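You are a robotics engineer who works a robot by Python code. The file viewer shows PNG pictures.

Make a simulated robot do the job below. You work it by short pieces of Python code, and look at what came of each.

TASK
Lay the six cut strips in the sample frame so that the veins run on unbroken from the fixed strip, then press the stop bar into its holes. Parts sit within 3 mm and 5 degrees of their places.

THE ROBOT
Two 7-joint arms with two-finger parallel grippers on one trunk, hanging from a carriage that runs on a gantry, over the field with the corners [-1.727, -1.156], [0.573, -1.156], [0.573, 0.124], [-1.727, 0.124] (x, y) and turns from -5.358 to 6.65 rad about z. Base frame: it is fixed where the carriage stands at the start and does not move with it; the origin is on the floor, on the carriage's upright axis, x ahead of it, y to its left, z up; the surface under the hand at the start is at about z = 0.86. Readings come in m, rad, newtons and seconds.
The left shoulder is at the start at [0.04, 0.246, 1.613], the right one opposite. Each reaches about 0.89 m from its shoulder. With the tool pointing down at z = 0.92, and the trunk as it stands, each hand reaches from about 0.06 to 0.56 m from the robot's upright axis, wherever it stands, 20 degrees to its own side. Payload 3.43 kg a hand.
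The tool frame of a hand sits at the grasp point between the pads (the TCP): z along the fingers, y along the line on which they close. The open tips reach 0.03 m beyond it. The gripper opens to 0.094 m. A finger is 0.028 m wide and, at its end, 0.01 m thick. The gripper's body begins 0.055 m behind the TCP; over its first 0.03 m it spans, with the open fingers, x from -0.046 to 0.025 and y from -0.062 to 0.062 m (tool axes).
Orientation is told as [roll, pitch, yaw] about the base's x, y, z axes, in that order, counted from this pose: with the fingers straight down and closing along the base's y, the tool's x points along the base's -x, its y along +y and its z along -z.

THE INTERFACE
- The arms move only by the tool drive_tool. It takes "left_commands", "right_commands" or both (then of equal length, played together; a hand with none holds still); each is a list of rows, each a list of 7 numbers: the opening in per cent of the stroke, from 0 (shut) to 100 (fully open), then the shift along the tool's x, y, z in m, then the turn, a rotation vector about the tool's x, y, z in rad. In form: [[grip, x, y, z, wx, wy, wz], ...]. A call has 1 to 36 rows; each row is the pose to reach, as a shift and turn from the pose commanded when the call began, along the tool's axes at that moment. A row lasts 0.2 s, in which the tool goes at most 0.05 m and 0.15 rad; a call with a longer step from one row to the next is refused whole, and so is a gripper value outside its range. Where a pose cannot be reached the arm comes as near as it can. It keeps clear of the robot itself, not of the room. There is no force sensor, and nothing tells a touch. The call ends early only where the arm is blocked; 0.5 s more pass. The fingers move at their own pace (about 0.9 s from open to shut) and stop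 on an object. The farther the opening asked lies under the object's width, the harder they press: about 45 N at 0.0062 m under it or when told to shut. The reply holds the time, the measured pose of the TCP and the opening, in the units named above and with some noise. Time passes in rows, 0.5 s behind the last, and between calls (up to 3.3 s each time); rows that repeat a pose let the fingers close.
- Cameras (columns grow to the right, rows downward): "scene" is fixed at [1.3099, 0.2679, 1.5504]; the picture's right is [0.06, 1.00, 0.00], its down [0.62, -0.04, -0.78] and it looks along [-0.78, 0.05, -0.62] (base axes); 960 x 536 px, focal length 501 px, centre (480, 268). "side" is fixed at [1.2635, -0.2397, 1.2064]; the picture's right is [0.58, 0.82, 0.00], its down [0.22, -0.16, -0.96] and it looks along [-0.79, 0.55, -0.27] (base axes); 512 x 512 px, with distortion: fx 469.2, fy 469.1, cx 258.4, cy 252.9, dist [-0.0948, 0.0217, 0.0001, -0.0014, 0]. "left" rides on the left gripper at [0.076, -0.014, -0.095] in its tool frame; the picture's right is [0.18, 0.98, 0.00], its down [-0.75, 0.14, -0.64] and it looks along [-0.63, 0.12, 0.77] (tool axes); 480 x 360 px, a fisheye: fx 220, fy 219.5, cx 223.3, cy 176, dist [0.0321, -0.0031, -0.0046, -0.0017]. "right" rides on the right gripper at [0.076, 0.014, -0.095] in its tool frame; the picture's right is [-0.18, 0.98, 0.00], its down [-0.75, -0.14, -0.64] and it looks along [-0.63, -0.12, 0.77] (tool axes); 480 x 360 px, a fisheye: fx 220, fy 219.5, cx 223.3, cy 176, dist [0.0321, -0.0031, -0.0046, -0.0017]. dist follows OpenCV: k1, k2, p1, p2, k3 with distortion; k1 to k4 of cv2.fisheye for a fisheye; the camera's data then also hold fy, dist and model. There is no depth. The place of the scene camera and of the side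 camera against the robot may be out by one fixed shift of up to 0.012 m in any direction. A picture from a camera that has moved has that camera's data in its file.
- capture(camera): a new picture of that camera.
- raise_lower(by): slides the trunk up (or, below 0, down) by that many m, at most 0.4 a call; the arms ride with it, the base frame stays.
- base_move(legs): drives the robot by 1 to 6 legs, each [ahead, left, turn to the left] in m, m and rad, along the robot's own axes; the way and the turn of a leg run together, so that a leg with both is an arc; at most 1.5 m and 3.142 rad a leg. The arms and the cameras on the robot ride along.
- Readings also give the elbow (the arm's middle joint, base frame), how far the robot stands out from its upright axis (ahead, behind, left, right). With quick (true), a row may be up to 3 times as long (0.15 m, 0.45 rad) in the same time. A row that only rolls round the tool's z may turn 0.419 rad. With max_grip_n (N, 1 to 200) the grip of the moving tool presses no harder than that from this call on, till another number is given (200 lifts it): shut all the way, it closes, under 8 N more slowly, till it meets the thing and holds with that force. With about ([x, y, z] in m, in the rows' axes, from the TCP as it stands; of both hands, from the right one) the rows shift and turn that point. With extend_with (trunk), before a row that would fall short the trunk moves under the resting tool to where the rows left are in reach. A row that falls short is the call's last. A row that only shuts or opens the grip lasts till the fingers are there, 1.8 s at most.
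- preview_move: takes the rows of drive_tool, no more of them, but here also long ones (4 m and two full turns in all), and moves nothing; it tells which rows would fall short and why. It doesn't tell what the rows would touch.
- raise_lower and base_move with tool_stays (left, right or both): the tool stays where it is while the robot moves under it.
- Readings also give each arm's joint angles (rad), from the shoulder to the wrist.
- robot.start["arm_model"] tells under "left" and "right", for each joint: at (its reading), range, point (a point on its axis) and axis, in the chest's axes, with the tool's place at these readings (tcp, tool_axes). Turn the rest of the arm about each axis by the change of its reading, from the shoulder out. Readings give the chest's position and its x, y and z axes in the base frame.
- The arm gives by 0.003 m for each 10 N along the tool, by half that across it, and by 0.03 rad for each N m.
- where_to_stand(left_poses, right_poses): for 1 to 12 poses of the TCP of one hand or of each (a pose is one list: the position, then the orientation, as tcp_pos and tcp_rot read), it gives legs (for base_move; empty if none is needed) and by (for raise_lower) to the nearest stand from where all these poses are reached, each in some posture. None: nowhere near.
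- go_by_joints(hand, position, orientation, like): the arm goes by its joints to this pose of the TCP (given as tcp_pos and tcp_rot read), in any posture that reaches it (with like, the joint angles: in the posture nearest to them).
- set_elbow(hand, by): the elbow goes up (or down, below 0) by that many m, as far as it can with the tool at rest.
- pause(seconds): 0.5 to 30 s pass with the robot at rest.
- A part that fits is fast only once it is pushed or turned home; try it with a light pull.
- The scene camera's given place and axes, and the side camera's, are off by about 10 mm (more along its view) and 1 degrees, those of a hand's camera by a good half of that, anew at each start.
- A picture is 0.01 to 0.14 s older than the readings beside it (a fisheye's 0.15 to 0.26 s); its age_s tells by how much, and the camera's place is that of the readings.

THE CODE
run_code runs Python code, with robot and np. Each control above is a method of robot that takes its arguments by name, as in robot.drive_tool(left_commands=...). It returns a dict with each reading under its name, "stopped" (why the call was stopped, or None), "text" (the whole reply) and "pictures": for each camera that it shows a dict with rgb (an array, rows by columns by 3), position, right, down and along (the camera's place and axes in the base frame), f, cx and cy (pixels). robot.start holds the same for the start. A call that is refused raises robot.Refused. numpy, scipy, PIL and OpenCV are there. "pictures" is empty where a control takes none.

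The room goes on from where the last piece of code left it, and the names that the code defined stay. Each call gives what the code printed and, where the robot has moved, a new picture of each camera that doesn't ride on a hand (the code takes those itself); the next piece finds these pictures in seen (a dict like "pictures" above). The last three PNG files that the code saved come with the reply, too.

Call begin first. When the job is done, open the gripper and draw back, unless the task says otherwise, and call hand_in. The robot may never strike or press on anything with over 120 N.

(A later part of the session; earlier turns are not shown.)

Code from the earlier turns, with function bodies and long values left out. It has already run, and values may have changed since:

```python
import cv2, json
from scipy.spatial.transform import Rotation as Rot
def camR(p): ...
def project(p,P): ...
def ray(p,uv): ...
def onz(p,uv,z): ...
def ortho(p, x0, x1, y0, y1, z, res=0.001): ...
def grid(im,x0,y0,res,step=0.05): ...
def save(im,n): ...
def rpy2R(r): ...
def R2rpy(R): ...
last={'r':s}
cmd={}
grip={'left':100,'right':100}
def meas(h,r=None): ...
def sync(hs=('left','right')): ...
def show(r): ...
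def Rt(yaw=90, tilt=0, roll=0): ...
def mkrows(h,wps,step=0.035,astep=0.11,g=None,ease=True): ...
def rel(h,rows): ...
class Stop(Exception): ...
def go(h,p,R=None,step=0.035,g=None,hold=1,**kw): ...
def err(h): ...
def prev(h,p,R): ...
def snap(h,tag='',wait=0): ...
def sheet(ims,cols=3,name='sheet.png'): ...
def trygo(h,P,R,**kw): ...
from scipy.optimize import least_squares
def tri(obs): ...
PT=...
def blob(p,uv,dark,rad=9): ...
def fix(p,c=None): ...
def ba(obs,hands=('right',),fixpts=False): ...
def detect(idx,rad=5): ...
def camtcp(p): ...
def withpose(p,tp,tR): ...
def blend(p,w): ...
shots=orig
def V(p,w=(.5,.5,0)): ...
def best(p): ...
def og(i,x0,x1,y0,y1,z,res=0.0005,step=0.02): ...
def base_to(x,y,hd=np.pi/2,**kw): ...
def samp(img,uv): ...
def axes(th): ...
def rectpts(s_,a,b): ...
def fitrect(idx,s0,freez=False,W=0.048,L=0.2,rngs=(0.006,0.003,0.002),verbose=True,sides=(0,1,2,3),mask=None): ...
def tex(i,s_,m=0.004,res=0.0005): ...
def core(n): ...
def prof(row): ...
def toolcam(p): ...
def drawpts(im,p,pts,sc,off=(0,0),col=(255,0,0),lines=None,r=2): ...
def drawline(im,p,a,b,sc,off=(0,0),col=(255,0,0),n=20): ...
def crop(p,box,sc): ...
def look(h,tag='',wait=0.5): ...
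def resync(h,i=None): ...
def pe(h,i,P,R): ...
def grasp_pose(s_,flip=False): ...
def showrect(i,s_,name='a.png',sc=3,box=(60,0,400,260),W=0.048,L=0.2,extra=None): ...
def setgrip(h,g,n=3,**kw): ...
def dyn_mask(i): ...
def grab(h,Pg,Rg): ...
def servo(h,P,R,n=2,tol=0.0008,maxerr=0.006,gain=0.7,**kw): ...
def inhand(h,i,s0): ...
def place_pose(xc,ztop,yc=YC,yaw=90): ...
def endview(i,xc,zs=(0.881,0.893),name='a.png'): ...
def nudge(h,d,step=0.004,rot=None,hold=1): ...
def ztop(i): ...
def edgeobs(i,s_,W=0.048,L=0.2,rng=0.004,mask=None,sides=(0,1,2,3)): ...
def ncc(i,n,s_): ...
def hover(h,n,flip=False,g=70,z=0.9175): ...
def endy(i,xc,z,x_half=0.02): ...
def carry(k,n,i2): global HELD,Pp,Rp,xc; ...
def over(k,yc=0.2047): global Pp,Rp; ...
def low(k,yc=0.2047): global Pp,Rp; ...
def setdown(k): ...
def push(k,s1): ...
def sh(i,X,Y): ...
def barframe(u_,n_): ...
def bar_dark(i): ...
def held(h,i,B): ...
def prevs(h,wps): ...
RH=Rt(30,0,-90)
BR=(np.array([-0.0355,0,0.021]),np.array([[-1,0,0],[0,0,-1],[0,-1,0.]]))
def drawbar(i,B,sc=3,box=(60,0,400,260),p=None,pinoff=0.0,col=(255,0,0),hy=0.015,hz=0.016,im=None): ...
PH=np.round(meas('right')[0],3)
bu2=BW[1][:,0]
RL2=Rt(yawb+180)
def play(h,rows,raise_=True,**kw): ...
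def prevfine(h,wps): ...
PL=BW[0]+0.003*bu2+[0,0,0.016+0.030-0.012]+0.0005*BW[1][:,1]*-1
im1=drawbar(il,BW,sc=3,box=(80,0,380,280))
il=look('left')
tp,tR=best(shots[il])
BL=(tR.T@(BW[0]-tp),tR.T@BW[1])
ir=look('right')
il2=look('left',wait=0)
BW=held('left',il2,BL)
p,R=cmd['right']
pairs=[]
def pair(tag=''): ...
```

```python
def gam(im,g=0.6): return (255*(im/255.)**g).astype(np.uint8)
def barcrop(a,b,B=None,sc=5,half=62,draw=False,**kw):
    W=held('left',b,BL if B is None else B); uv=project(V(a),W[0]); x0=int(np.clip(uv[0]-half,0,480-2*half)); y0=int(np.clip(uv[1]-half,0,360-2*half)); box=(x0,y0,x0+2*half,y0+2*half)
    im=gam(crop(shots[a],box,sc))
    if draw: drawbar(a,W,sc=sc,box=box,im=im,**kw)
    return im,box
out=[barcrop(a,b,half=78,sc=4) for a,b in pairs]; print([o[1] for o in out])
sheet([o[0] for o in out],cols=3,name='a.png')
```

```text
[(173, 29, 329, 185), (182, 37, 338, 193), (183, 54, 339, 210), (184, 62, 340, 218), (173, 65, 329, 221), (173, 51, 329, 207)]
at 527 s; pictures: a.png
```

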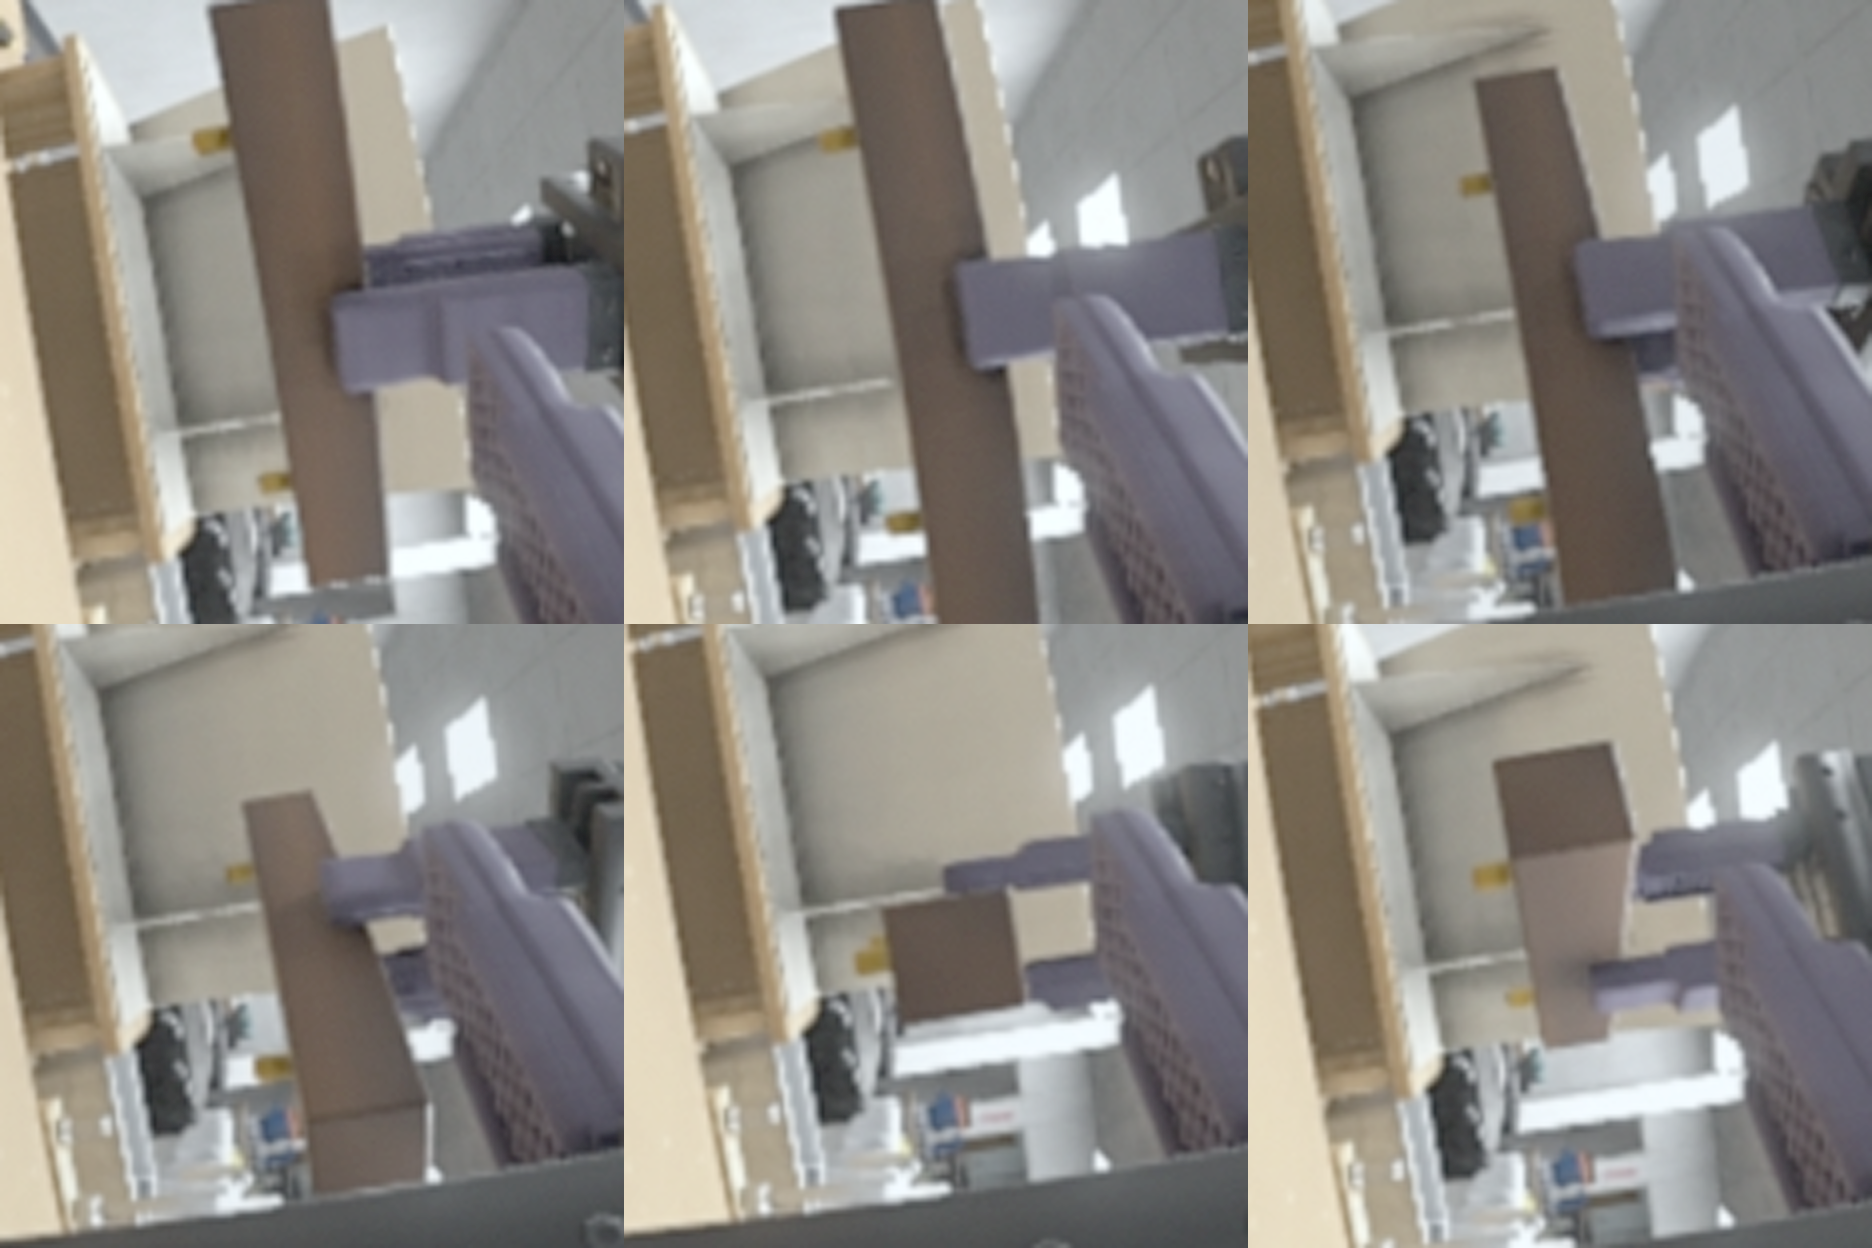

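```python
def intool(a,b):
    p=V(a); tp,tR=best(shots[b]); q=dict(p); q['position']=tR.T@(p['position']-tp)
    for k in('right','down','along'): q[k]=tR.T@p[k]
    return q
def ycent(im,uv,rad=8):
    u_,v_=int(round(uv[0])),int(round(uv[1])); w=im[v_-rad:v_+rad+1,u_-rad:u_+rad+1].astype(float)
    y=(w[...,1]-w[...,2])/(w[...,1]+w[...,2]+20); t=np.clip((y-0.2)/(0.35-0.2),0,1)
    n,l=cv2.connectedComponents((t>0.05).astype(np.uint8)); 
    if n<2: return None,0
    k=np.argmax([t[l==j].sum() for j in range(1,n)])+1; t=t*(l==k); Y,X=np.mgrid[-rad:rad+1,-rad:rad+1]
    return np.array([u_+(t*X).sum()/t.sum(),v_+(t*Y).sum()/t.sum()]),t.sum()
def px(k,X,Y): 
    b=out[k][1]; return np.array([b[0]+(X-624*(k%3)+0.5)/4-0.5,b[1]+(Y-624*(k//3)+0.5)/4-0.5])
pinobs=[]
for k,sg,X,Y in [(0,-1,212,140),(0,1,275,483),(1,-1,838,140),(1,1,903,522),(2,-1,1475,185),(2,1,1526,509),(3,-1,241,873),(3,1,272,1066),(5,1,1490,876),(5,-1,1521,997)]:
    uv,a=ycent(shots[pairs[k][0]]['rgb'],px(k,X,Y)); print(k,sg,np.round(uv-px(k,X,Y),2),round(a,1)); pinobs.append((k,sg,px(k,X,Y)*0.5+uv*0.5))
# corners: (view, sx, sy, sz) signs in bar frame found by nearest projection
cor=[(0,213,6),(0,311,586),(0,388,578),(1,837,10),(2,1477,81),(2,1556,69),(3,244,802),(3,311,791),(3,309,1121),(3,430,1102),(4,884,909),(4,903,1022),(4,1024,1003),(4,1005,892),(5,1493,763),(5,1611,742),(5,1511,859),(5,1634,835),(5,1544,1047)]
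CT=[intool(*p) for p in pairs]
import itertools
SG=np.array(list(itertools.product((-1,1),repeat=3)))
cobs=[]
for k,X,Y in cor:
    P=BL[0]+(SG*[0.098,0.015,0.016])@BL[1].T; uv=project(CT[k],P); d=np.linalg.norm(uv-px(k,X,Y),axis=1); j=d.argmin(); cobs.append((k,SG[j],px(k,X,Y))); print(k,SG[j],np.round(np.sort(d)[:2],1))
def f(x):
    c_=x[:3]; R_=Rot.from_rotvec(x[3:6]).as_matrix(); hd=x[6:9]; r=[]
    sh_=x[13:].reshape(-1,3)
    for k,sg,uv in cobs: r.append(project(CT[k],c_+sh_[k]+R_@(sg*hd))-uv)
    for k,sg,uv in pinobs: r.append(project(CT[k],c_+sh_[k]+R_@np.array([sg*0.06+x[9],x[10],hd[2]+x[11]]))-uv)
    return np.concatenate(r+[sh_.ravel()/0.0006*0.35,[x[12]]])
x0=np.r_[BL[0],Rot.from_matrix(BL[1]).as_rotvec(),0.098,0.015,0.016,0,0,0.006,0,np.zeros(18)]
o=least_squares(f,x0,x_scale=0.001,loss='soft_l1',f_scale=0.5); sd=np.sqrt(np.diag(np.linalg.inv(o.jac.T@o.jac)))*0.35
print('c',np.round(o.x[:3]*1000,2),'rot deg',np.round(np.degrees(o.x[3:6]),2),'half',np.round(o.x[6:9]*1000,2),'pin',np.round(o.x[9:12]*1000,2)); print(np.round(sd[:12]*1000,2),np.sqrt((o.fun**2).mean()))
```

```text
0 -1 [0.03 0.02] 32.3
0 1 [ 0.19 -0.28] 14.7
1 -1 [ 0.04 -0.02] 23.9
1 1 [0.43 0.03] 14.8
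2 -1 [ 0.19 -0.11] 14.3
2 1 [0.51 0.34] 22.1
3 -1 [-0.4  0. ] 8.7
3 1 [0.35 0.31] 23.7
5 1 [ 0.43 -0.05] 30.7
5 -1 [-0.05  0.21] 8.2
0 [-1 -1  1] [2.1 2.2]
0 [1 1 1] [ 1.4 11.9]
0 [ 1  1 -1] [ 1.7 12.6]
1 [-1  1  1] [2.8 7.8]
2 [-1  1  1] [ 2.3 12.2]
2 [-1  1 -1] [ 2.  12.1]
3 [-1  1  1] [ 1.2 14.7]
3 [-1  1 -1] [ 1.5 14.9]
3 [1 1 1] [ 3.3 18. ]
3 [ 1  1 -1] [ 2.6 18.3]
4 [1 1 1] [2.4 2.6]
4 [ 1 -1  1] [ 1.  13.6]
4 [ 1 -1 -1] [ 1.1 17.4]
4 [ 1  1 -1] [ 3.3 10.8]
5 [1 1 1] [ 2.9 24.3]
5 [ 1  1 -1] [ 1.5 24.8]
5 [ 1 -1  1] [ 2.8 26.2]
5 [ 1 -1 -1] [ 1.3 25.2]
5 [-1 -1  1] [ 1.6 14.6]
c [-1.39  0.14 34.15] rot deg [ 0.81  0.14 -0.06] half [97.78 13.76 14.82] pin [-0.56  0.21  6.87]
[0.4  0.39 0.34 6.23 1.45 2.21 0.27 0.16 0.12 0.3  0.35 0.22] 0.26280458663076867
at 527 s; pictures: none, as the robot has not moved
```

```python
BL=(o.x[:3].copy(),Rot.from_rotvec([0,o.x[4],o.x[5]*0.5]).as_matrix())
go('left',[0.36,0.27,1.06],Rt(90))
def safe(h,wps,**kw):
    t,n=prevfine(h,wps); print(n,t[:200])
    if 'every row' not in t: raise Stop(t)
    rows=mkrows(h,wps); rows+=[rows[-1]]; return play(h,rows,**kw)
safe('right',[([0.60,0.16,1.04],Rt(30,0,-90)),([0.68,0.2,1.03],Rt(30))])
safe('right',[([0.68,0.22,1.02],Rt(100)),([0.66,0.21,1.0],Rt(170,-20))])
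print(last['r']['right_joint angles'])
base_to(0.44,-0.15)
print(meas('left')[0],meas('right')[0])
for P_,R in [([0.40,0.205,0.945],Rt(180,-50)),([0.385,0.205,0.93],Rt(180,-42)),([0.385,0.17,0.94],Rt(160,-50))]:
    print(prevfine('right',[(P_,R)]))
```

```text
18 every row is in reach
24 every row is in reach
[0.049, 0.417, -0.461, 1.497, -1.023, -0.773, 0.079]
base [0.4427, -0.1492, 1.569] [0.4398, -0.1493, 1.6121]
[0.2839 0.2686 1.0616] [0.5856 0.2088 1.0005]
('every row is in reach', 6)
('every row is in reach', 7)
('every row is in reach', 7)
at 541 s; pictures: scene, side
```

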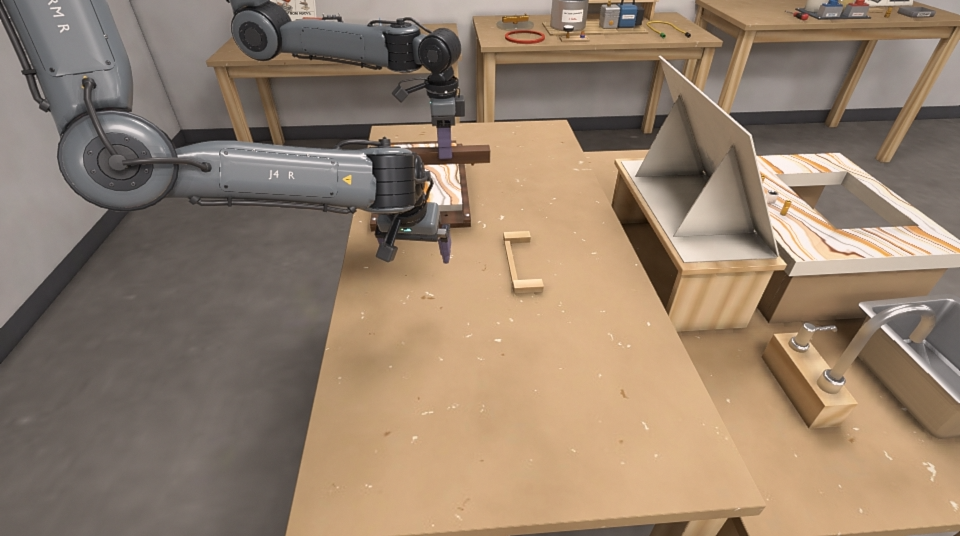

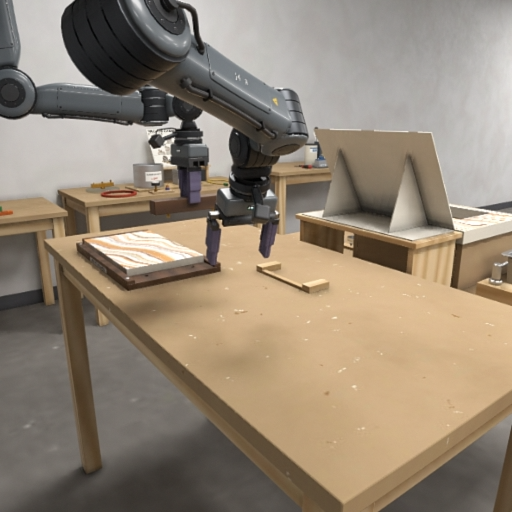

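```python
grip['right']=0
safe('right',[([0.45,0.205,0.97],Rt(180,-40)),([0.39,0.205,0.935],Rt(180,-45))])
i0=look('right','holes')
HC=(PT['H1']+PT['H2'])/2; print(HC,PT['H1'],PT['H2'])
def bar_pose(zt,dx=0,dy=0,dyaw=0):
    Rb_=Rt(90+dyaw); R=Rb_@BL[1].T
    P=np.array([HC[0]+dx,HC[1]+dy,0])-R@BL[0]; P[2]=zt; return P,R
Pi,Ri=bar_pose(0.951); print(Pi,R2rpy(Ri))
safe('left',[(Pi+[0,0,0.04],Ri)]); il=servo('left',Pi+[0,0,0.02],Ri,n=1); il=servo('left',Pi,Ri,n=2,step=0.008)
a,b=pair()
sheet([gam(crop(shots[i0],(100,30,340,190),4),0.7),gam(crop(shots[a],(100,30,340,190),4),0.7)],cols=2,name='a.png')
save(drawbar(b,held('left',b,BL),sc=2,box=(0,0,480,280)),'b.png')
```

```text
6 every row is in reach
[0.29359143 0.20440173 0.87353754] [0.29347697 0.14443678 0.87359373] [0.29370588 0.26436668 0.87348134]
[0.29372709 0.20292432 0.951     ] [ 6.13169518e-07 -2.51949489e-03  1.57030959e+00]
3 every row is in reach
servo 1 (array([-0. , -0.3,  0. ]), array([-0.15, -0.27,  0.02]))
servo 2 (array([-0.6, -0.3,  0.4]), array([-0.11,  0.26, -0.01]))
at 551 s; pictures: scene, side, a.png, b.png
```

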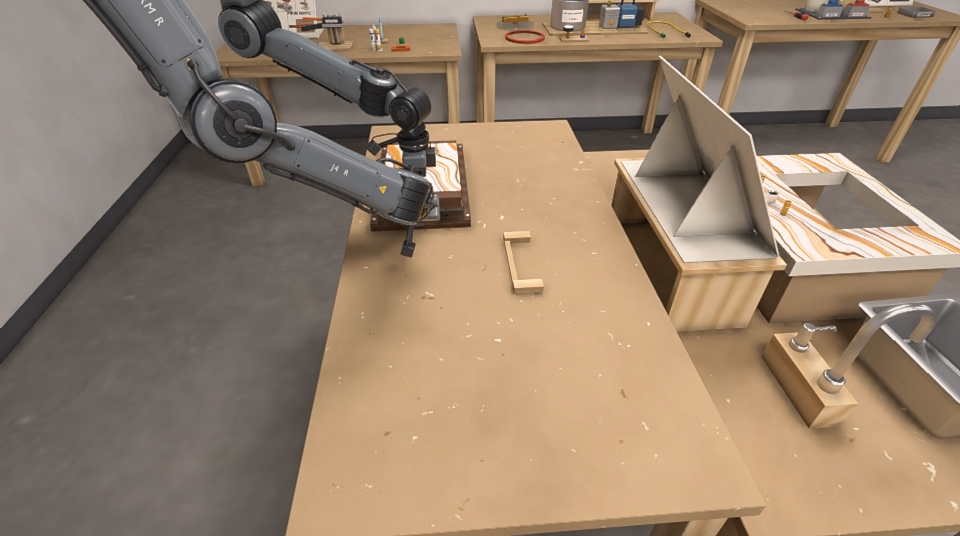

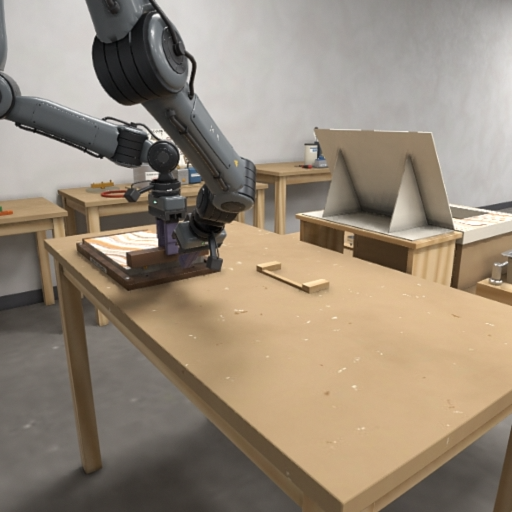

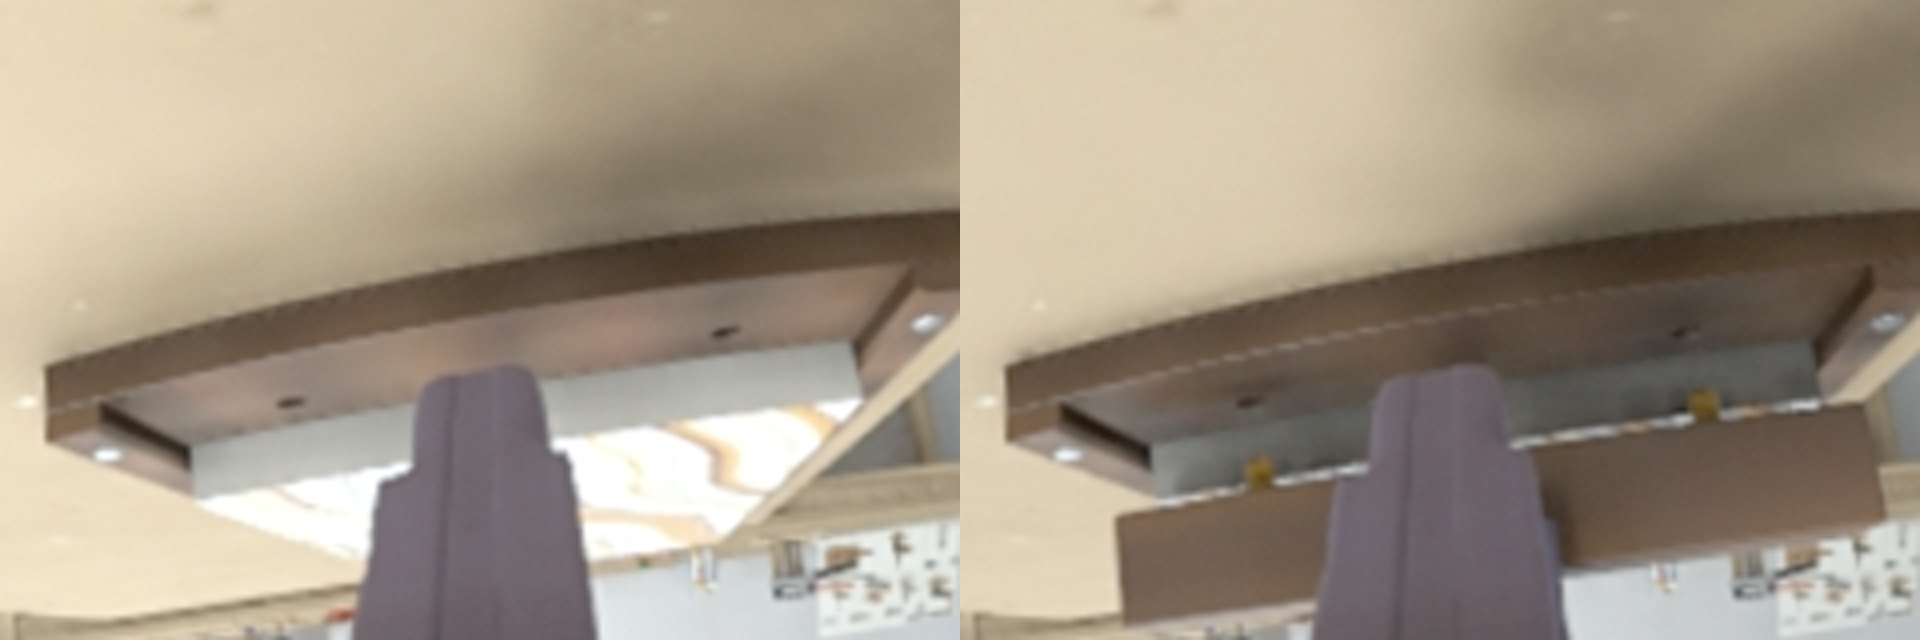

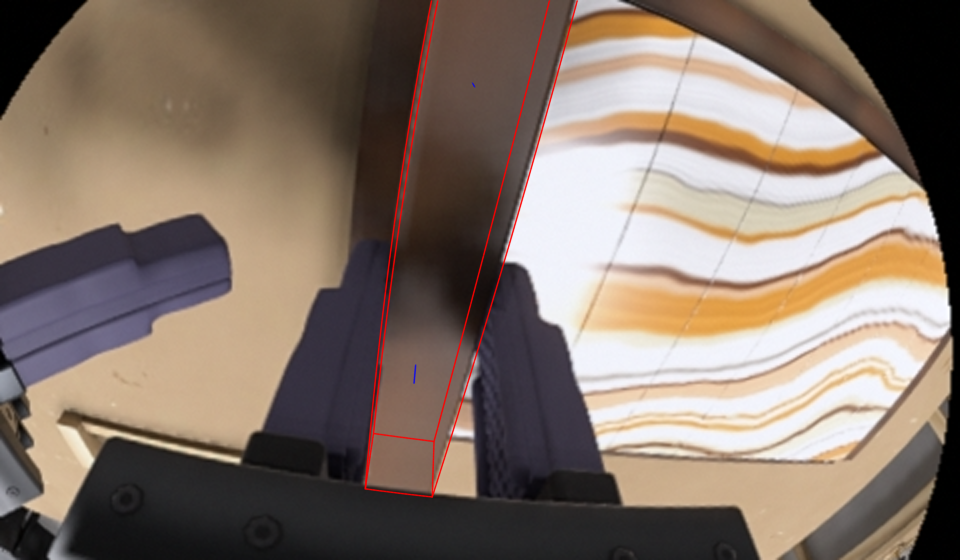

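```python
def vplane(i,y0,y1,z0,z1,x=None,res=0.0001):
    x=HC[0] if x is None else x
    Z,Y=np.meshgrid(np.arange(z1,z0,-res),np.arange(y0,y1,res),indexing='ij')
    return samp(shots[i]['rgb'],project(V(i),np.stack([np.full_like(Y,x),Y,Z],-1)))
def pinmeas(a,b,name='a.png'):
    ims=[];resu=[]; W=held('left',b,BL); zt=W[0][2]-0.0274
    for yh in (PT['H1'][1],PT['H2'][1]):
        y0=yh-0.02; z1=0.912; o=vplane(a,y0,yh+0.02,0.864,z1).astype(float)
        # hole: dark blob near z=0.8735
        r0=int((z1-0.8735)/1e-4); band=o[r0-25:r0+25].mean(-1); prof=band.min(0); prof=cv2.GaussianBlur(prof[None],(0,0),3)[0]
        bg=np.interp(np.arange(400),[120,280],[np.median(prof[100:140]),np.median(prof[260:300])]); d=np.clip(bg-prof,0,None)[130:270]; d=np.clip(d-0.35*d.max(),0,0.35*d.max())
        yH=y0+(130+(d*np.arange(140)).sum()/d.sum())*1e-4
        yel=o[...,0]*0.5+o[...,1]*0.5-o[...,2]; r1=int((z1-(zt+0.0055))/1e-4); r2=int((z1-(zt+0.001))/1e-4); pr=yel[r1:r2].mean(0); pr=pr-np.median(np.r_[pr[90:120],pr[280:310]]); pr=np.clip(pr-0.35*pr.max(),0,0.35*pr.max())[110:290]
        yP=y0+(110+(pr*np.arange(180)).sum()/pr.sum())*1e-4
        resu.append((yH,yP)); im=gam(np.clip(o*1.5,0,255).astype(np.uint8),0.8)
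        cH,cP=int((yH-y0)/1e-4),int((yP-y0)/1e-4); cv2.line(im,(cH,r0+30),(cH,r0+70),(255,0,0),1); cv2.line(im,(cP,r1-80),(cP,r1-40),(0,255,0),1)
        rz=int((z1-zt)/1e-4); cv2.line(im,(0,rz),(60,rz),(0,255,0),1); cv2.line(im,(0,r0),(60,r0),(255,0,0),1)
        ims.append(im)
    d=[(p-h_)*1000 for h_,p in resu]; print('holes',np.round([r[0] for r in resu],4),'pin-hole dy mm',np.round(d,2),'tip z %.4f'%zt,'model dx,dy',np.round((W[0][:2]-HC[:2])*1000,2),'yaw',np.round(np.degrees(np.arctan2(W[1][0,0],-W[1][1,0])),2))
    if name: sheet(ims,cols=2,name=name)
    return d
def xmeas(b):
    W=held('left',b,BL); p=V(b); out_={}
    def line(x,z,ys,kind):
        xs=np.arange(x-0.004,x+0.004,0.0001); X,Y=np.meshgrid(xs,ys); v=samp(shots[b]['rgb'],project(p,np.stack([X,Y,np.full_like(X,z)],-1))).astype(float).mean(-1).mean(0)
        if kind=='seam': return xs[10+cv2.GaussianBlur(v[None],(0,0),2)[0][10:-10].argmin()]
        g=np.abs(np.gradient(cv2.GaussianBlur(v[None],(0,0),2)[0])); return xs[10+g[10:-10].argmax()]
    zt=W[0][2]+0.016
    for nm,ys in (('near',np.arange(0.128,0.165,0.001)),('far',np.arange(0.26,0.295,0.001))):
        out_[nm]=[line(0.2277,0.8928,ys,'seam'),line(W[0][0]-0.015,zt,ys,'e'),line(W[0][0]+0.015,zt,ys,'e')]
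    print({k:np.round(v,4) for k,v in out_.items()},'model',np.round(W[0],4))
d=pinmeas(a,b); xmeas(b)
W=held('left',b,BL); save(grid(gam(ortho(V(b),0.2,0.34,0.11,0.32,W[0][2]+0.016,0.00025),0.7),0.2,0.11,0.00025,0.01),'b.png')
```

```text
Traceback (most recent call last):
  File "code67", line 33, in <module>
    d=pinmeas(a,b); xmeas(b)
  File "code67", line 12, in pinmeas
    bg=np.interp(np.arange(400),[120,280],[np.median(prof[100:140]),np.median(prof[260:300])]); d=np.clip(bg-prof,0,None)[130:270]; d=np.clip(d-0.35*d.max(),0,0.35*d.max())
                                                                                                          ~~^~~~~
ValueError: operands could not be broadcast together with shapes (400,) (401,)
at 551 s; pictures: none, as the robot has not moved
```

```python
def vplane(i,y0,y1,z0,z1,x=None,res=0.0001):
    x=HC[0] if x is None else x
    Z,Y=np.meshgrid(z1-res*np.arange(int(round((z1-z0)/res))),y0+res*np.arange(int(round((y1-y0)/res))),indexing='ij')
    return samp(shots[i]['rgb'],project(V(i),np.stack([np.full_like(Y,x),Y,Z],-1)))
d=pinmeas(a,b); xmeas(b)
W=held('left',b,BL); save(grid(gam(ortho(V(b),0.2,0.34,0.11,0.32,W[0][2]+0.016,0.00025),0.7),0.2,0.11,0.00025,0.01),'b.png')
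```

```text
holes [0.1468 0.2661] pin-hole dy mm [-2.71 -1.54] tip z 0.8899 model dx,dy [-0.77 -0.35] yaw -0.01
{'near': array([0.2273, 0.2783, 0.3078]), 'far': array([0.2298, 0.2787, 0.3077])} model [0.2928 0.2041 0.9173]
at 551 s; pictures: a.png, b.png
```

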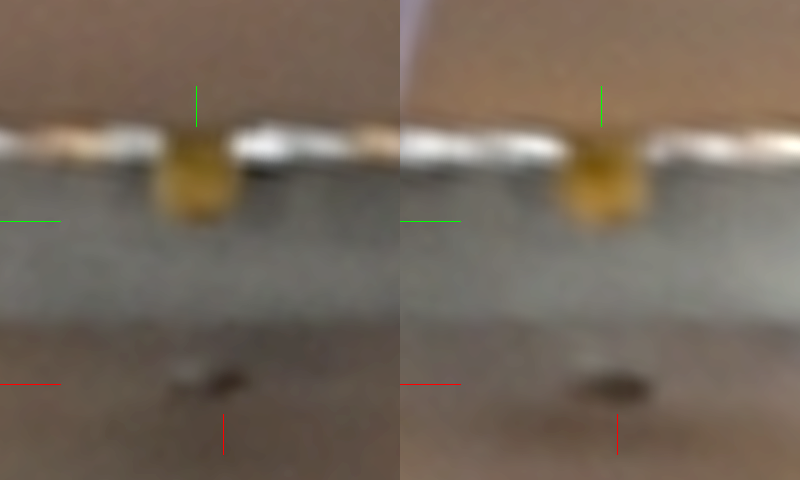

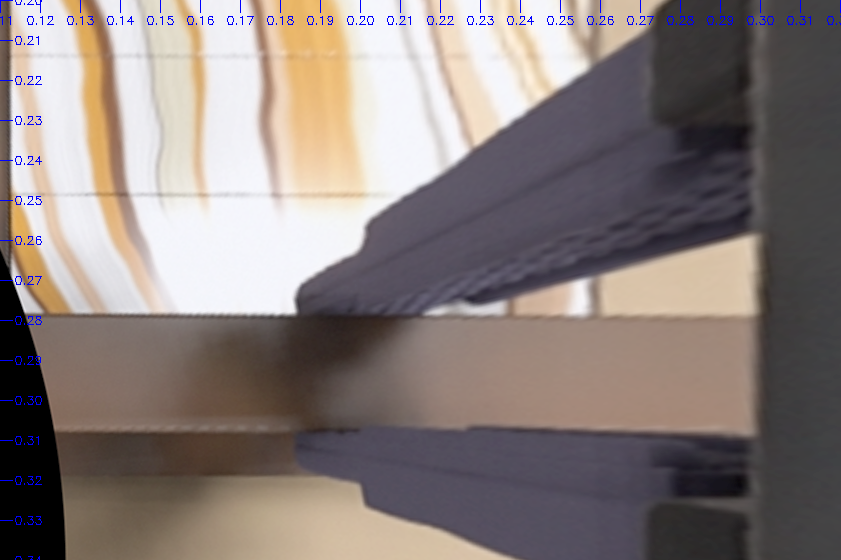

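```python
print(np.round((V(a)['position']-V(i0)['position'])*1000,2))
sh_,_=cv2.phaseCorrelate(shots[i0]['rgb'][110:160,100:160,1].astype(float),shots[a]['rgb'][110:160,100:160,1].astype(float)); print('img shift',sh_)
CAMR=V(i0)
def vplane(i,y0,y1,z0,z1,x=None,res=0.0001):
    x=HC[0] if x is None else x
    Z,Y=np.meshgrid(z1-res*np.arange(int(round((z1-z0)/res))),y0+res*np.arange(int(round((y1-y0)/res))),indexing='ij')
    return samp(shots[i]['rgb'],project(CAMR,np.stack([np.full_like(Y,x),Y,Z],-1)))
HY=[];HZ=[]
for yh in (PT['H1'][1],PT['H2'][1]):
    o_=vplane(i0,yh-0.01,yh+0.01,0.869,0.878)[...,0].astype(float); d=np.median(o_)-o_; d=np.clip(d-0.35*d.max(),0,0.35*d.max()); Z,Y=np.mgrid[:90,:200]
    HY.append(yh-0.01+(d*Y).sum()/d.sum()*1e-4); HZ.append(0.878-(d*Z).sum()/d.sum()*1e-4)
print(HY,HZ)
def pinmeas(a,b,name='a.png'):
    ims=[];resu=[]; W=held('left',b,BL); zt=W[0][2]-0.0274
    for yH,zH in zip(HY,HZ):
        y0=yH-0.02; z1=0.912; o=vplane(a,y0,yH+0.02,0.864,z1).astype(float); r0=int((z1-zH)/1e-4)
        yel=o[...,0]*0.5+o[...,1]*0.5-o[...,2]; r1=int((z1-(zt+0.0055))/1e-4); r2=int((z1-(zt+0.001))/1e-4); pr=yel[r1:r2].mean(0); pr=pr-np.median(np.r_[pr[90:120],pr[280:310]]); pr=np.clip(pr-0.35*pr.max(),0,0.35*pr.max())[110:290]
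        yP=y0+(110+(pr*np.arange(180)).sum()/pr.sum())*1e-4
        resu.append((yH,yP)); im=gam(np.clip(o*1.5,0,255).astype(np.uint8),0.8)
        cH,cP=200,int((yP-y0)/1e-4)
        for dd in(-42,0,42): cv2.line(im,(cH+dd,r0+25),(cH+dd,r0+70),(255,0,0),1)
        cv2.line(im,(cP,r1-80),(cP,r1-40),(0,255,0),1)
        rz=int((z1-zt)/1e-4); cv2.line(im,(0,rz),(60,rz),(0,255,0),1); cv2.line(im,(0,r0),(60,r0),(255,0,0),1)
        ims.append(im)
    d=[(p-h_)*1000 for h_,p in resu]; print('pin-hole dy mm',np.round(d,2),'tip z %.4f'%zt,'model dx,dy',np.round((W[0][:2]-HC[:2])*1000,2),'yaw',np.round(np.degrees(np.arctan2(W[1][0,0],-W[1][1,0])),2))
    if name: sheet(ims,cols=2,name=name)
    return d
d=pinmeas(a,b)
def xm(b):
    W=held('left',b,BL); p=V(b); zt=W[0][2]+0.016
    def line(x,z,ys,kind):
        xs=x-0.004+0.0001*np.arange(80); X,Y=np.meshgrid(xs,ys); v=samp(shots[b]['rgb'],project(p,np.stack([X,Y,np.full_like(X,z)],-1))).astype(float).mean(-1).mean(0)
        v=cv2.GaussianBlur(v[None],(0,0),2)[0]
        if kind=='seam': return xs[10+v[10:-10].argmin()]
        return xs[10+np.abs(np.gradient(v))[10:-10].argmax()]
    s_=[line(0.2277,0.8928,np.arange(y,y+0.02,0.0005),'seam') for y in (0.125,0.145,0.165,0.185)]
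    s2=[line(0.1797,0.8928,np.arange(y,y+0.02,0.0005),'seam') for y in (0.125,0.145,0.165,0.185)]
    e=[(line(W[0][0]-0.015,zt,ys,'e')+line(W[0][0]+0.015,zt,ys,'e'))/2 for ys in (np.arange(0.128,0.165,0.001),np.arange(0.26,0.285,0.001))]
    print('seams',np.round(s_,4),np.round(s2,4),'bar mid',np.round(e,4),'dx mm',np.round((np.array(e)-np.median(s_)-0.0659)*1000,2))
xm(b)
# seam-to-hole distance from the earlier right-hand views
for i in (179,181,182):
    p=V(i); hs=[]
    for n in('H1','H2'):
        uv=blob(shots[i],project(p,PT[n]),True,4)
        if uv is not None: hs.append(np.round(onz(p,uv,0.8735)[0][:2],4))
    xs=0.2237+0.0001*np.arange(80); X,Y=np.meshgrid(xs,np.arange(0.125,0.165,0.0005)); v=samp(shots[i]['rgb'],project(p,np.stack([X,Y,np.full_like(X,0.8928)],-1))).astype(float).mean(-1).mean(0)
    print(i,hs,round(xs[10+cv2.GaussianBlur(v[None],(0,0),2)[0][10:-10].argmin()],4))
```

```text
[-0.05  0.1   0.1 ]
img shift (-0.13953921101762745, -0.2766256424119895)
[np.float64(0.14564044147362074), np.float64(0.26524433144321297)] [np.float64(0.8736239865172465), np.float64(0.8732671841076247)]
pin-hole dy mm [-1.7  -0.77] tip z 0.8899 model dx,dy [-0.77 -0.35] yaw -0.01
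seams [0.2272 0.2273 0.2274 0.2274] [0.179  0.1791 0.1793 0.1794] bar mid [0.2931 0.2932] dx mm [-0.18 -0.03]
179 [] 0.2277
181 [array([0.294 , 0.1446]), array([0.2943, 0.2643])] 0.2284
182 [array([0.2936, 0.1449]), array([0.2935, 0.2649])] 0.2281
at 551 s; pictures: a.png
```

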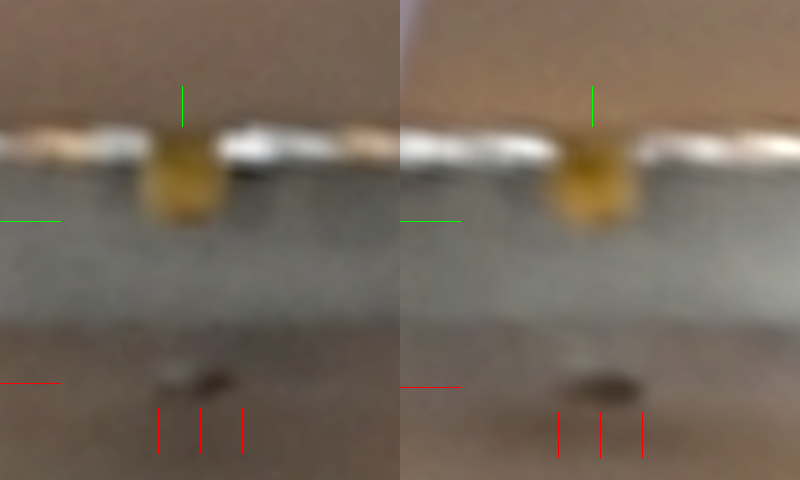

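```python
b=nudge('left',[-0.0003,0.0012,-0.004],step=0.002); a,b=pair(); d=pinmeas(a,b,'c.png'); xm(b); aF,bF=a,b
safe('right',[([0.42,0.15,0.95],Rt(160,-45)),([0.375,0.085,0.935],Rt(128,-45))])
a2,b2=pair(); xm(b2)
p=V(a2); uv=project(p,PT['H1']); x0,y0=int(uv[0])-60,int(uv[1])-40; box=(max(x0,0),max(y0,0),max(x0,0)+160,max(y0,0)+110); im=gam(crop(shots[a2],box,7),0.6)
for n in('H1','H2'): drawline(im,p,PT[n],PT[n]+[0,0,0.006],7,box[:2])
save(im,'a.png'); print(box,p['position'])
```

```text
pin-hole dy mm [-0.4   0.39] tip z 0.8862 model dx,dy [-1.21  1.47] yaw -0.04
seams [0.2264 0.2266 0.2266 0.2267] [0.178  0.1782 0.1784 0.1786] bar mid [0.2926 0.2927] dx mm [0.08 0.23]
10 every row is in reach
seams [0.2273 0.2274 0.2275 0.2276] [0.1789 0.179  0.1792 0.1793] bar mid [0.2939 0.2939] dx mm [0.59 0.54]
(191, 75, 351, 185) [ 0.44138395 -0.02661321  0.95397908]
at 556 s; pictures: scene, side, c.png, a.png
```

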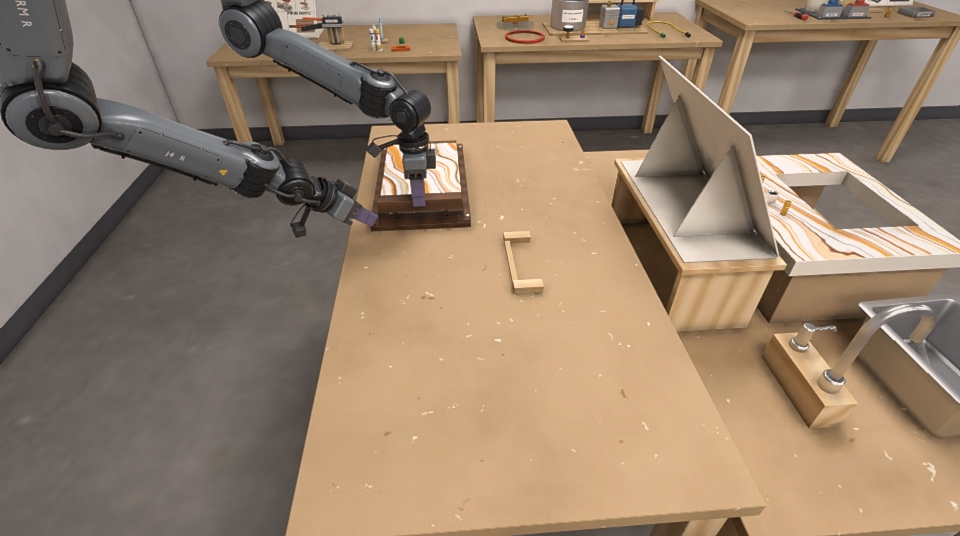

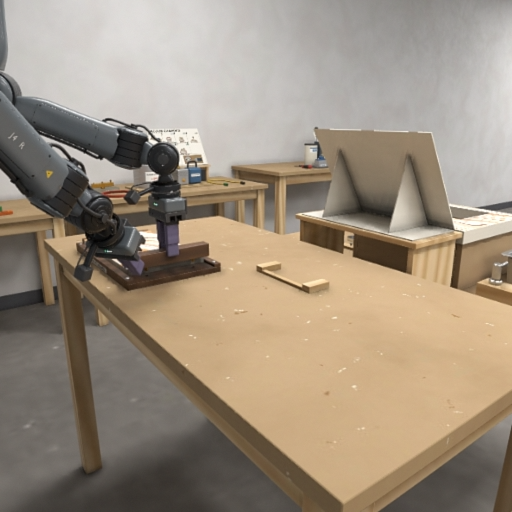

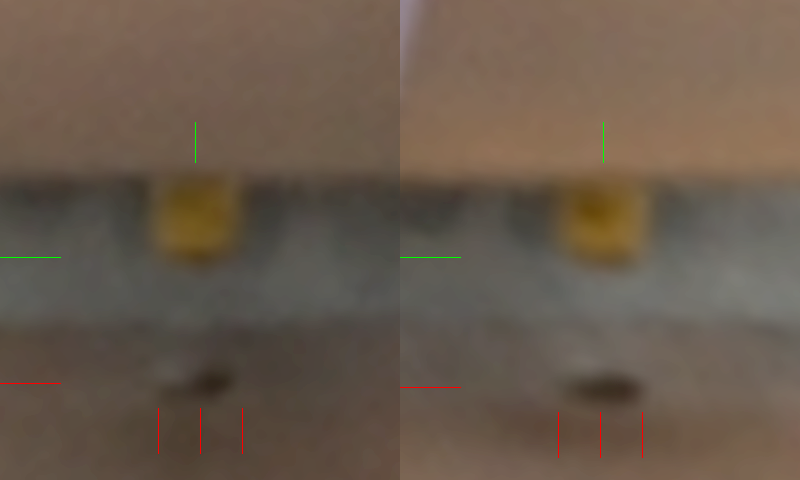

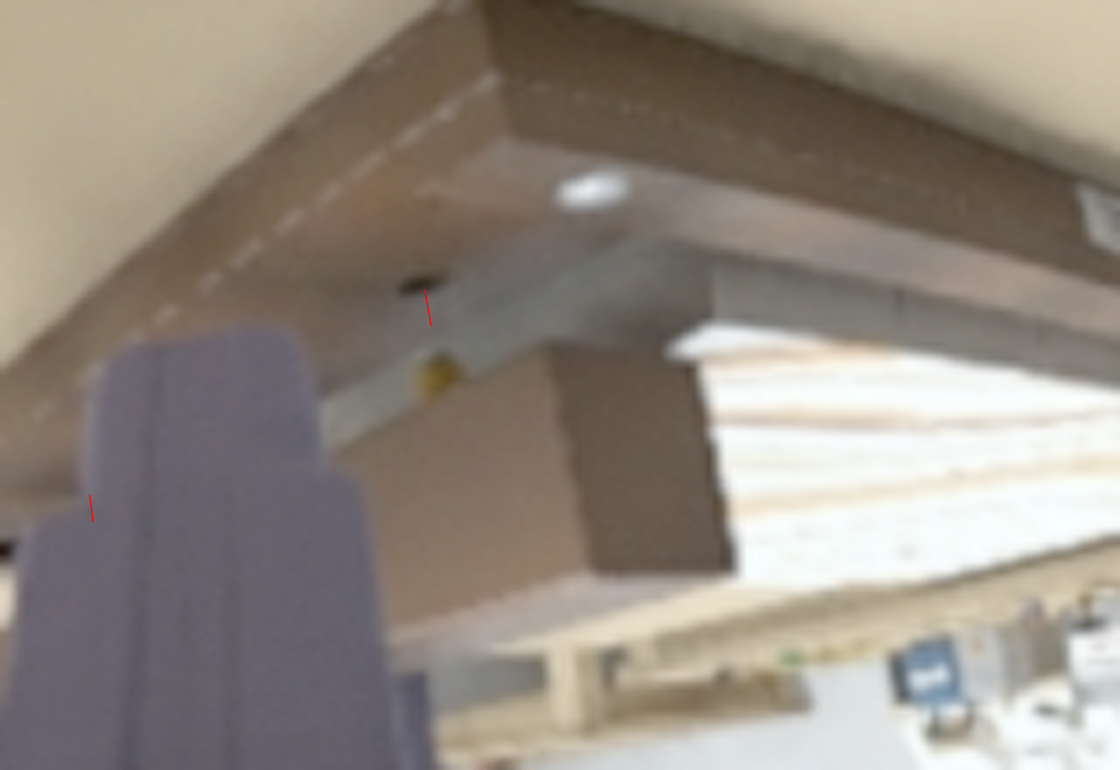

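```python
p=V(a2); Z,X=np.meshgrid(np.arange(0.90,0.85,-0.0002),np.arange(0.0,0.3,0.0002),indexing='ij')
im=samp(shots[a2]['rgb'],project(p,np.stack([X,np.full_like(X,0.086),Z],-1)))
save(gam(im,0.7),'a.png'); save(cv2.resize(shots[a2]['rgb'][::-1,::-1],None,fx=2,fy=2,interpolation=cv2.INTER_CUBIC),'b.png')
```

```text
at 556 s; pictures: a.png, b.png
```

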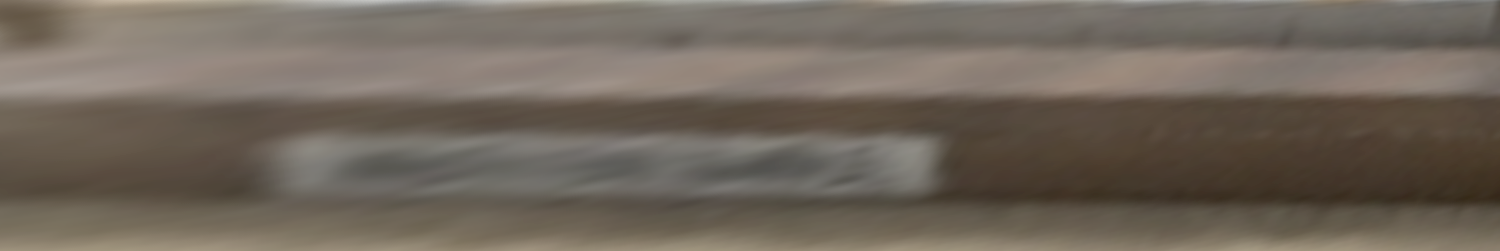

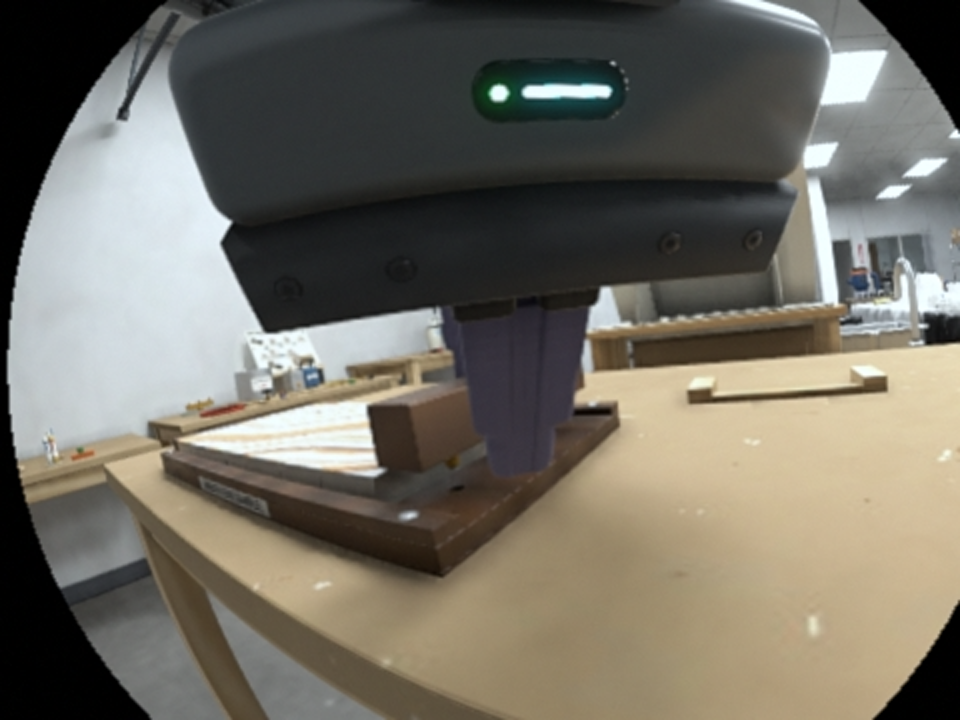

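```python
b=nudge('left',[-0.0003,0,-0.005],step=0.0025); xm(b); b=nudge('left',[0,0,-0.004],step=0.002); xm(b); a2,b2=pair()
W=held('left',b2,BL); print('tip z',W[0][2]-0.0274,W[0])
def obl(a2):
    p=V(a2); uv=project(p,PT['H1']); x0,y0=int(uv[0])-25,int(uv[1])-18; box=(x0,y0,x0+60,y0+45); im=gam(crop(shots[a2],box,12),0.55); return im
im1=obl(a2)
safe('right',[([0.42,0.15,0.95],Rt(160,-45)),([0.39,0.205,0.928],Rt(180,-48))])
a,b=pair(); xm(b)
CAMR=V(a)
for n in('S1','S2'):
    uv=blob(shots[a],project(CAMR,PT[n]),False,4); print(n,None if uv is None else uv-project(CAMR,PT[n]))
CAM0=V(i0)
for n in('S1','S2'):
    uv=blob(shots[i0],project(CAM0,PT[n]),False,4); print(n,'ref',None if uv is None else uv-project(CAM0,PT[n]))
d=pinmeas(a,b,'b.png'); save(im1,'a.png')
```

```text
seams [0.2269 0.227  0.2271 0.2272] [0.1784 0.1786 0.1788 0.1791] bar mid [0.293  0.2931] dx mm [0.06 0.11]
seams [0.2268 0.227  0.227  0.227 ] [0.1785 0.1787 0.1789 0.179 ] bar mid [0.2934 0.2936] dx mm [0.5 0.7]
tip z 0.8766808982651778 [0.29325618 0.20565477 0.9040809 ]
10 every row is in reach
seams [0.2273 0.2275 0.2276 0.2276] [0.1788 0.179  0.1792 0.1794] bar mid [0.294  0.2942] dx mm [0.51 0.76]
S1 None
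S2 None
S1 ref [ 0.11081988 -0.07280408]
S2 ref [-0.46948019  0.18901529]
pin-hole dy mm [-0.35  0.52] tip z 0.8770 model dx,dy [0.22 0.13] yaw -0.08
at 563 s; pictures: scene, side, b.png, a.png
```

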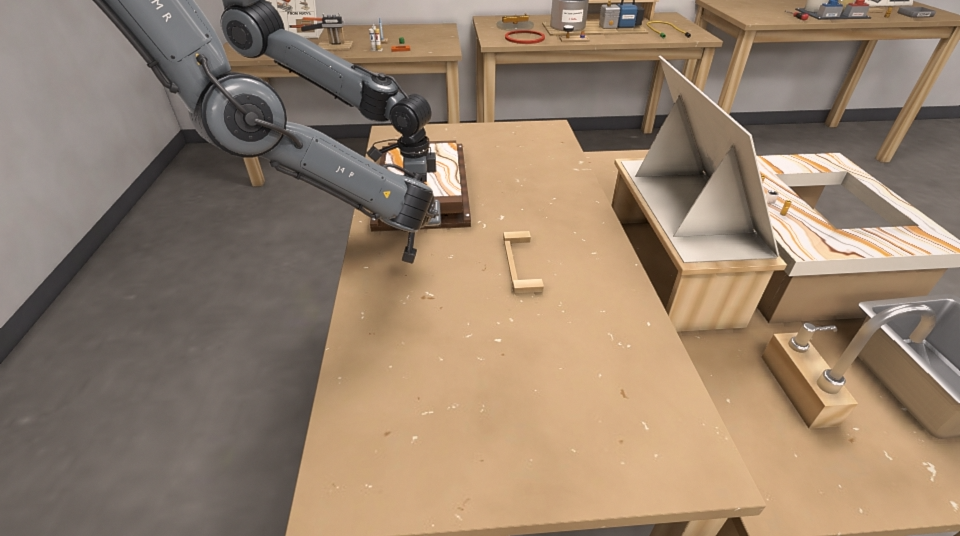

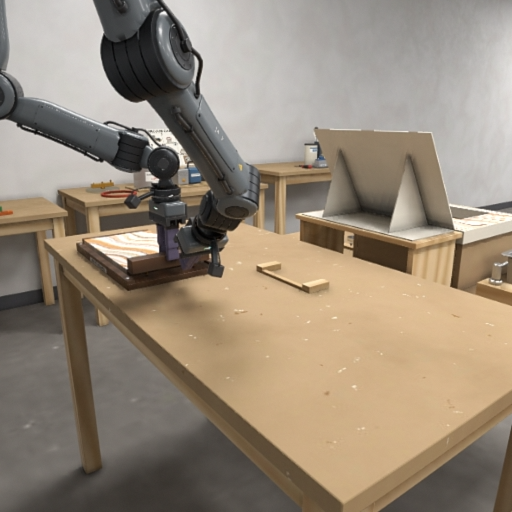

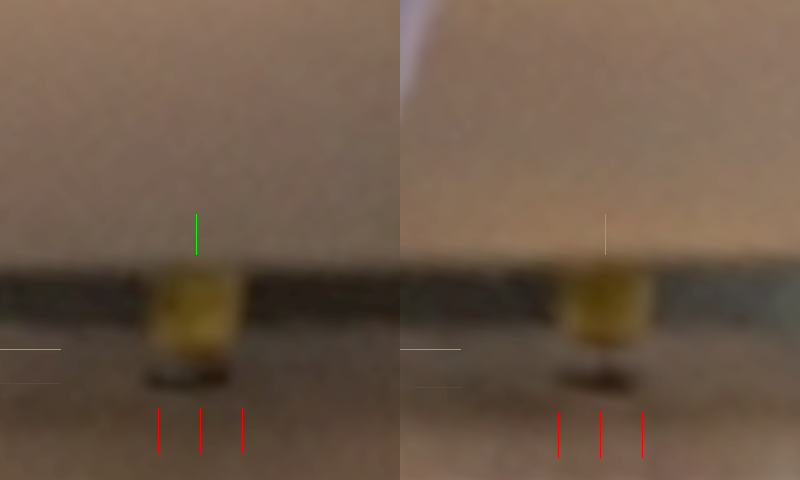

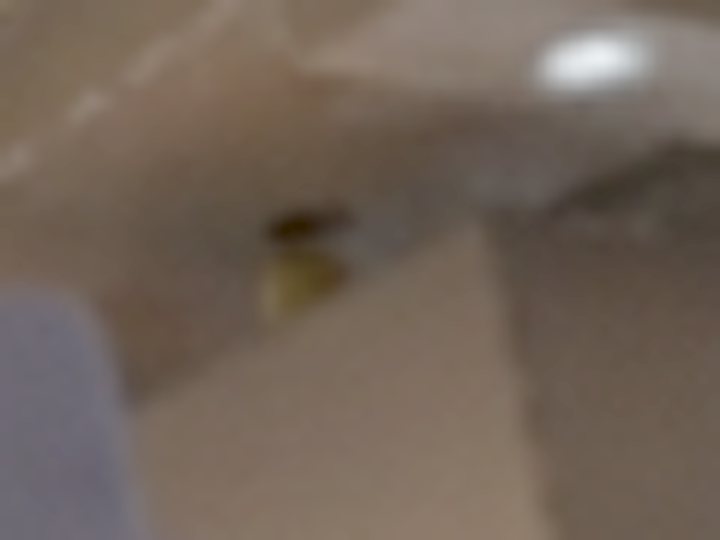

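```python
HY=[HY[0]-0.001,HY[1]-0.0005]
b=nudge('left',[-0.0008,-0.0008,-0.001],step=0.002); a,b=pair(); xm(b); d=pinmeas(a,b,'b.png')
```

```text
seams [0.2276 0.2278 0.2278 0.2278] [0.1795 0.1797 0.1798 0.18  ] bar mid [0.2927 0.2927] dx mm [-0.99 -0.99]
pin-hole dy mm [0.28 0.98] tip z 0.8748 model dx,dy [-1.13  0.88] yaw -0.02
at 564 s; pictures: scene, side, b.png
```

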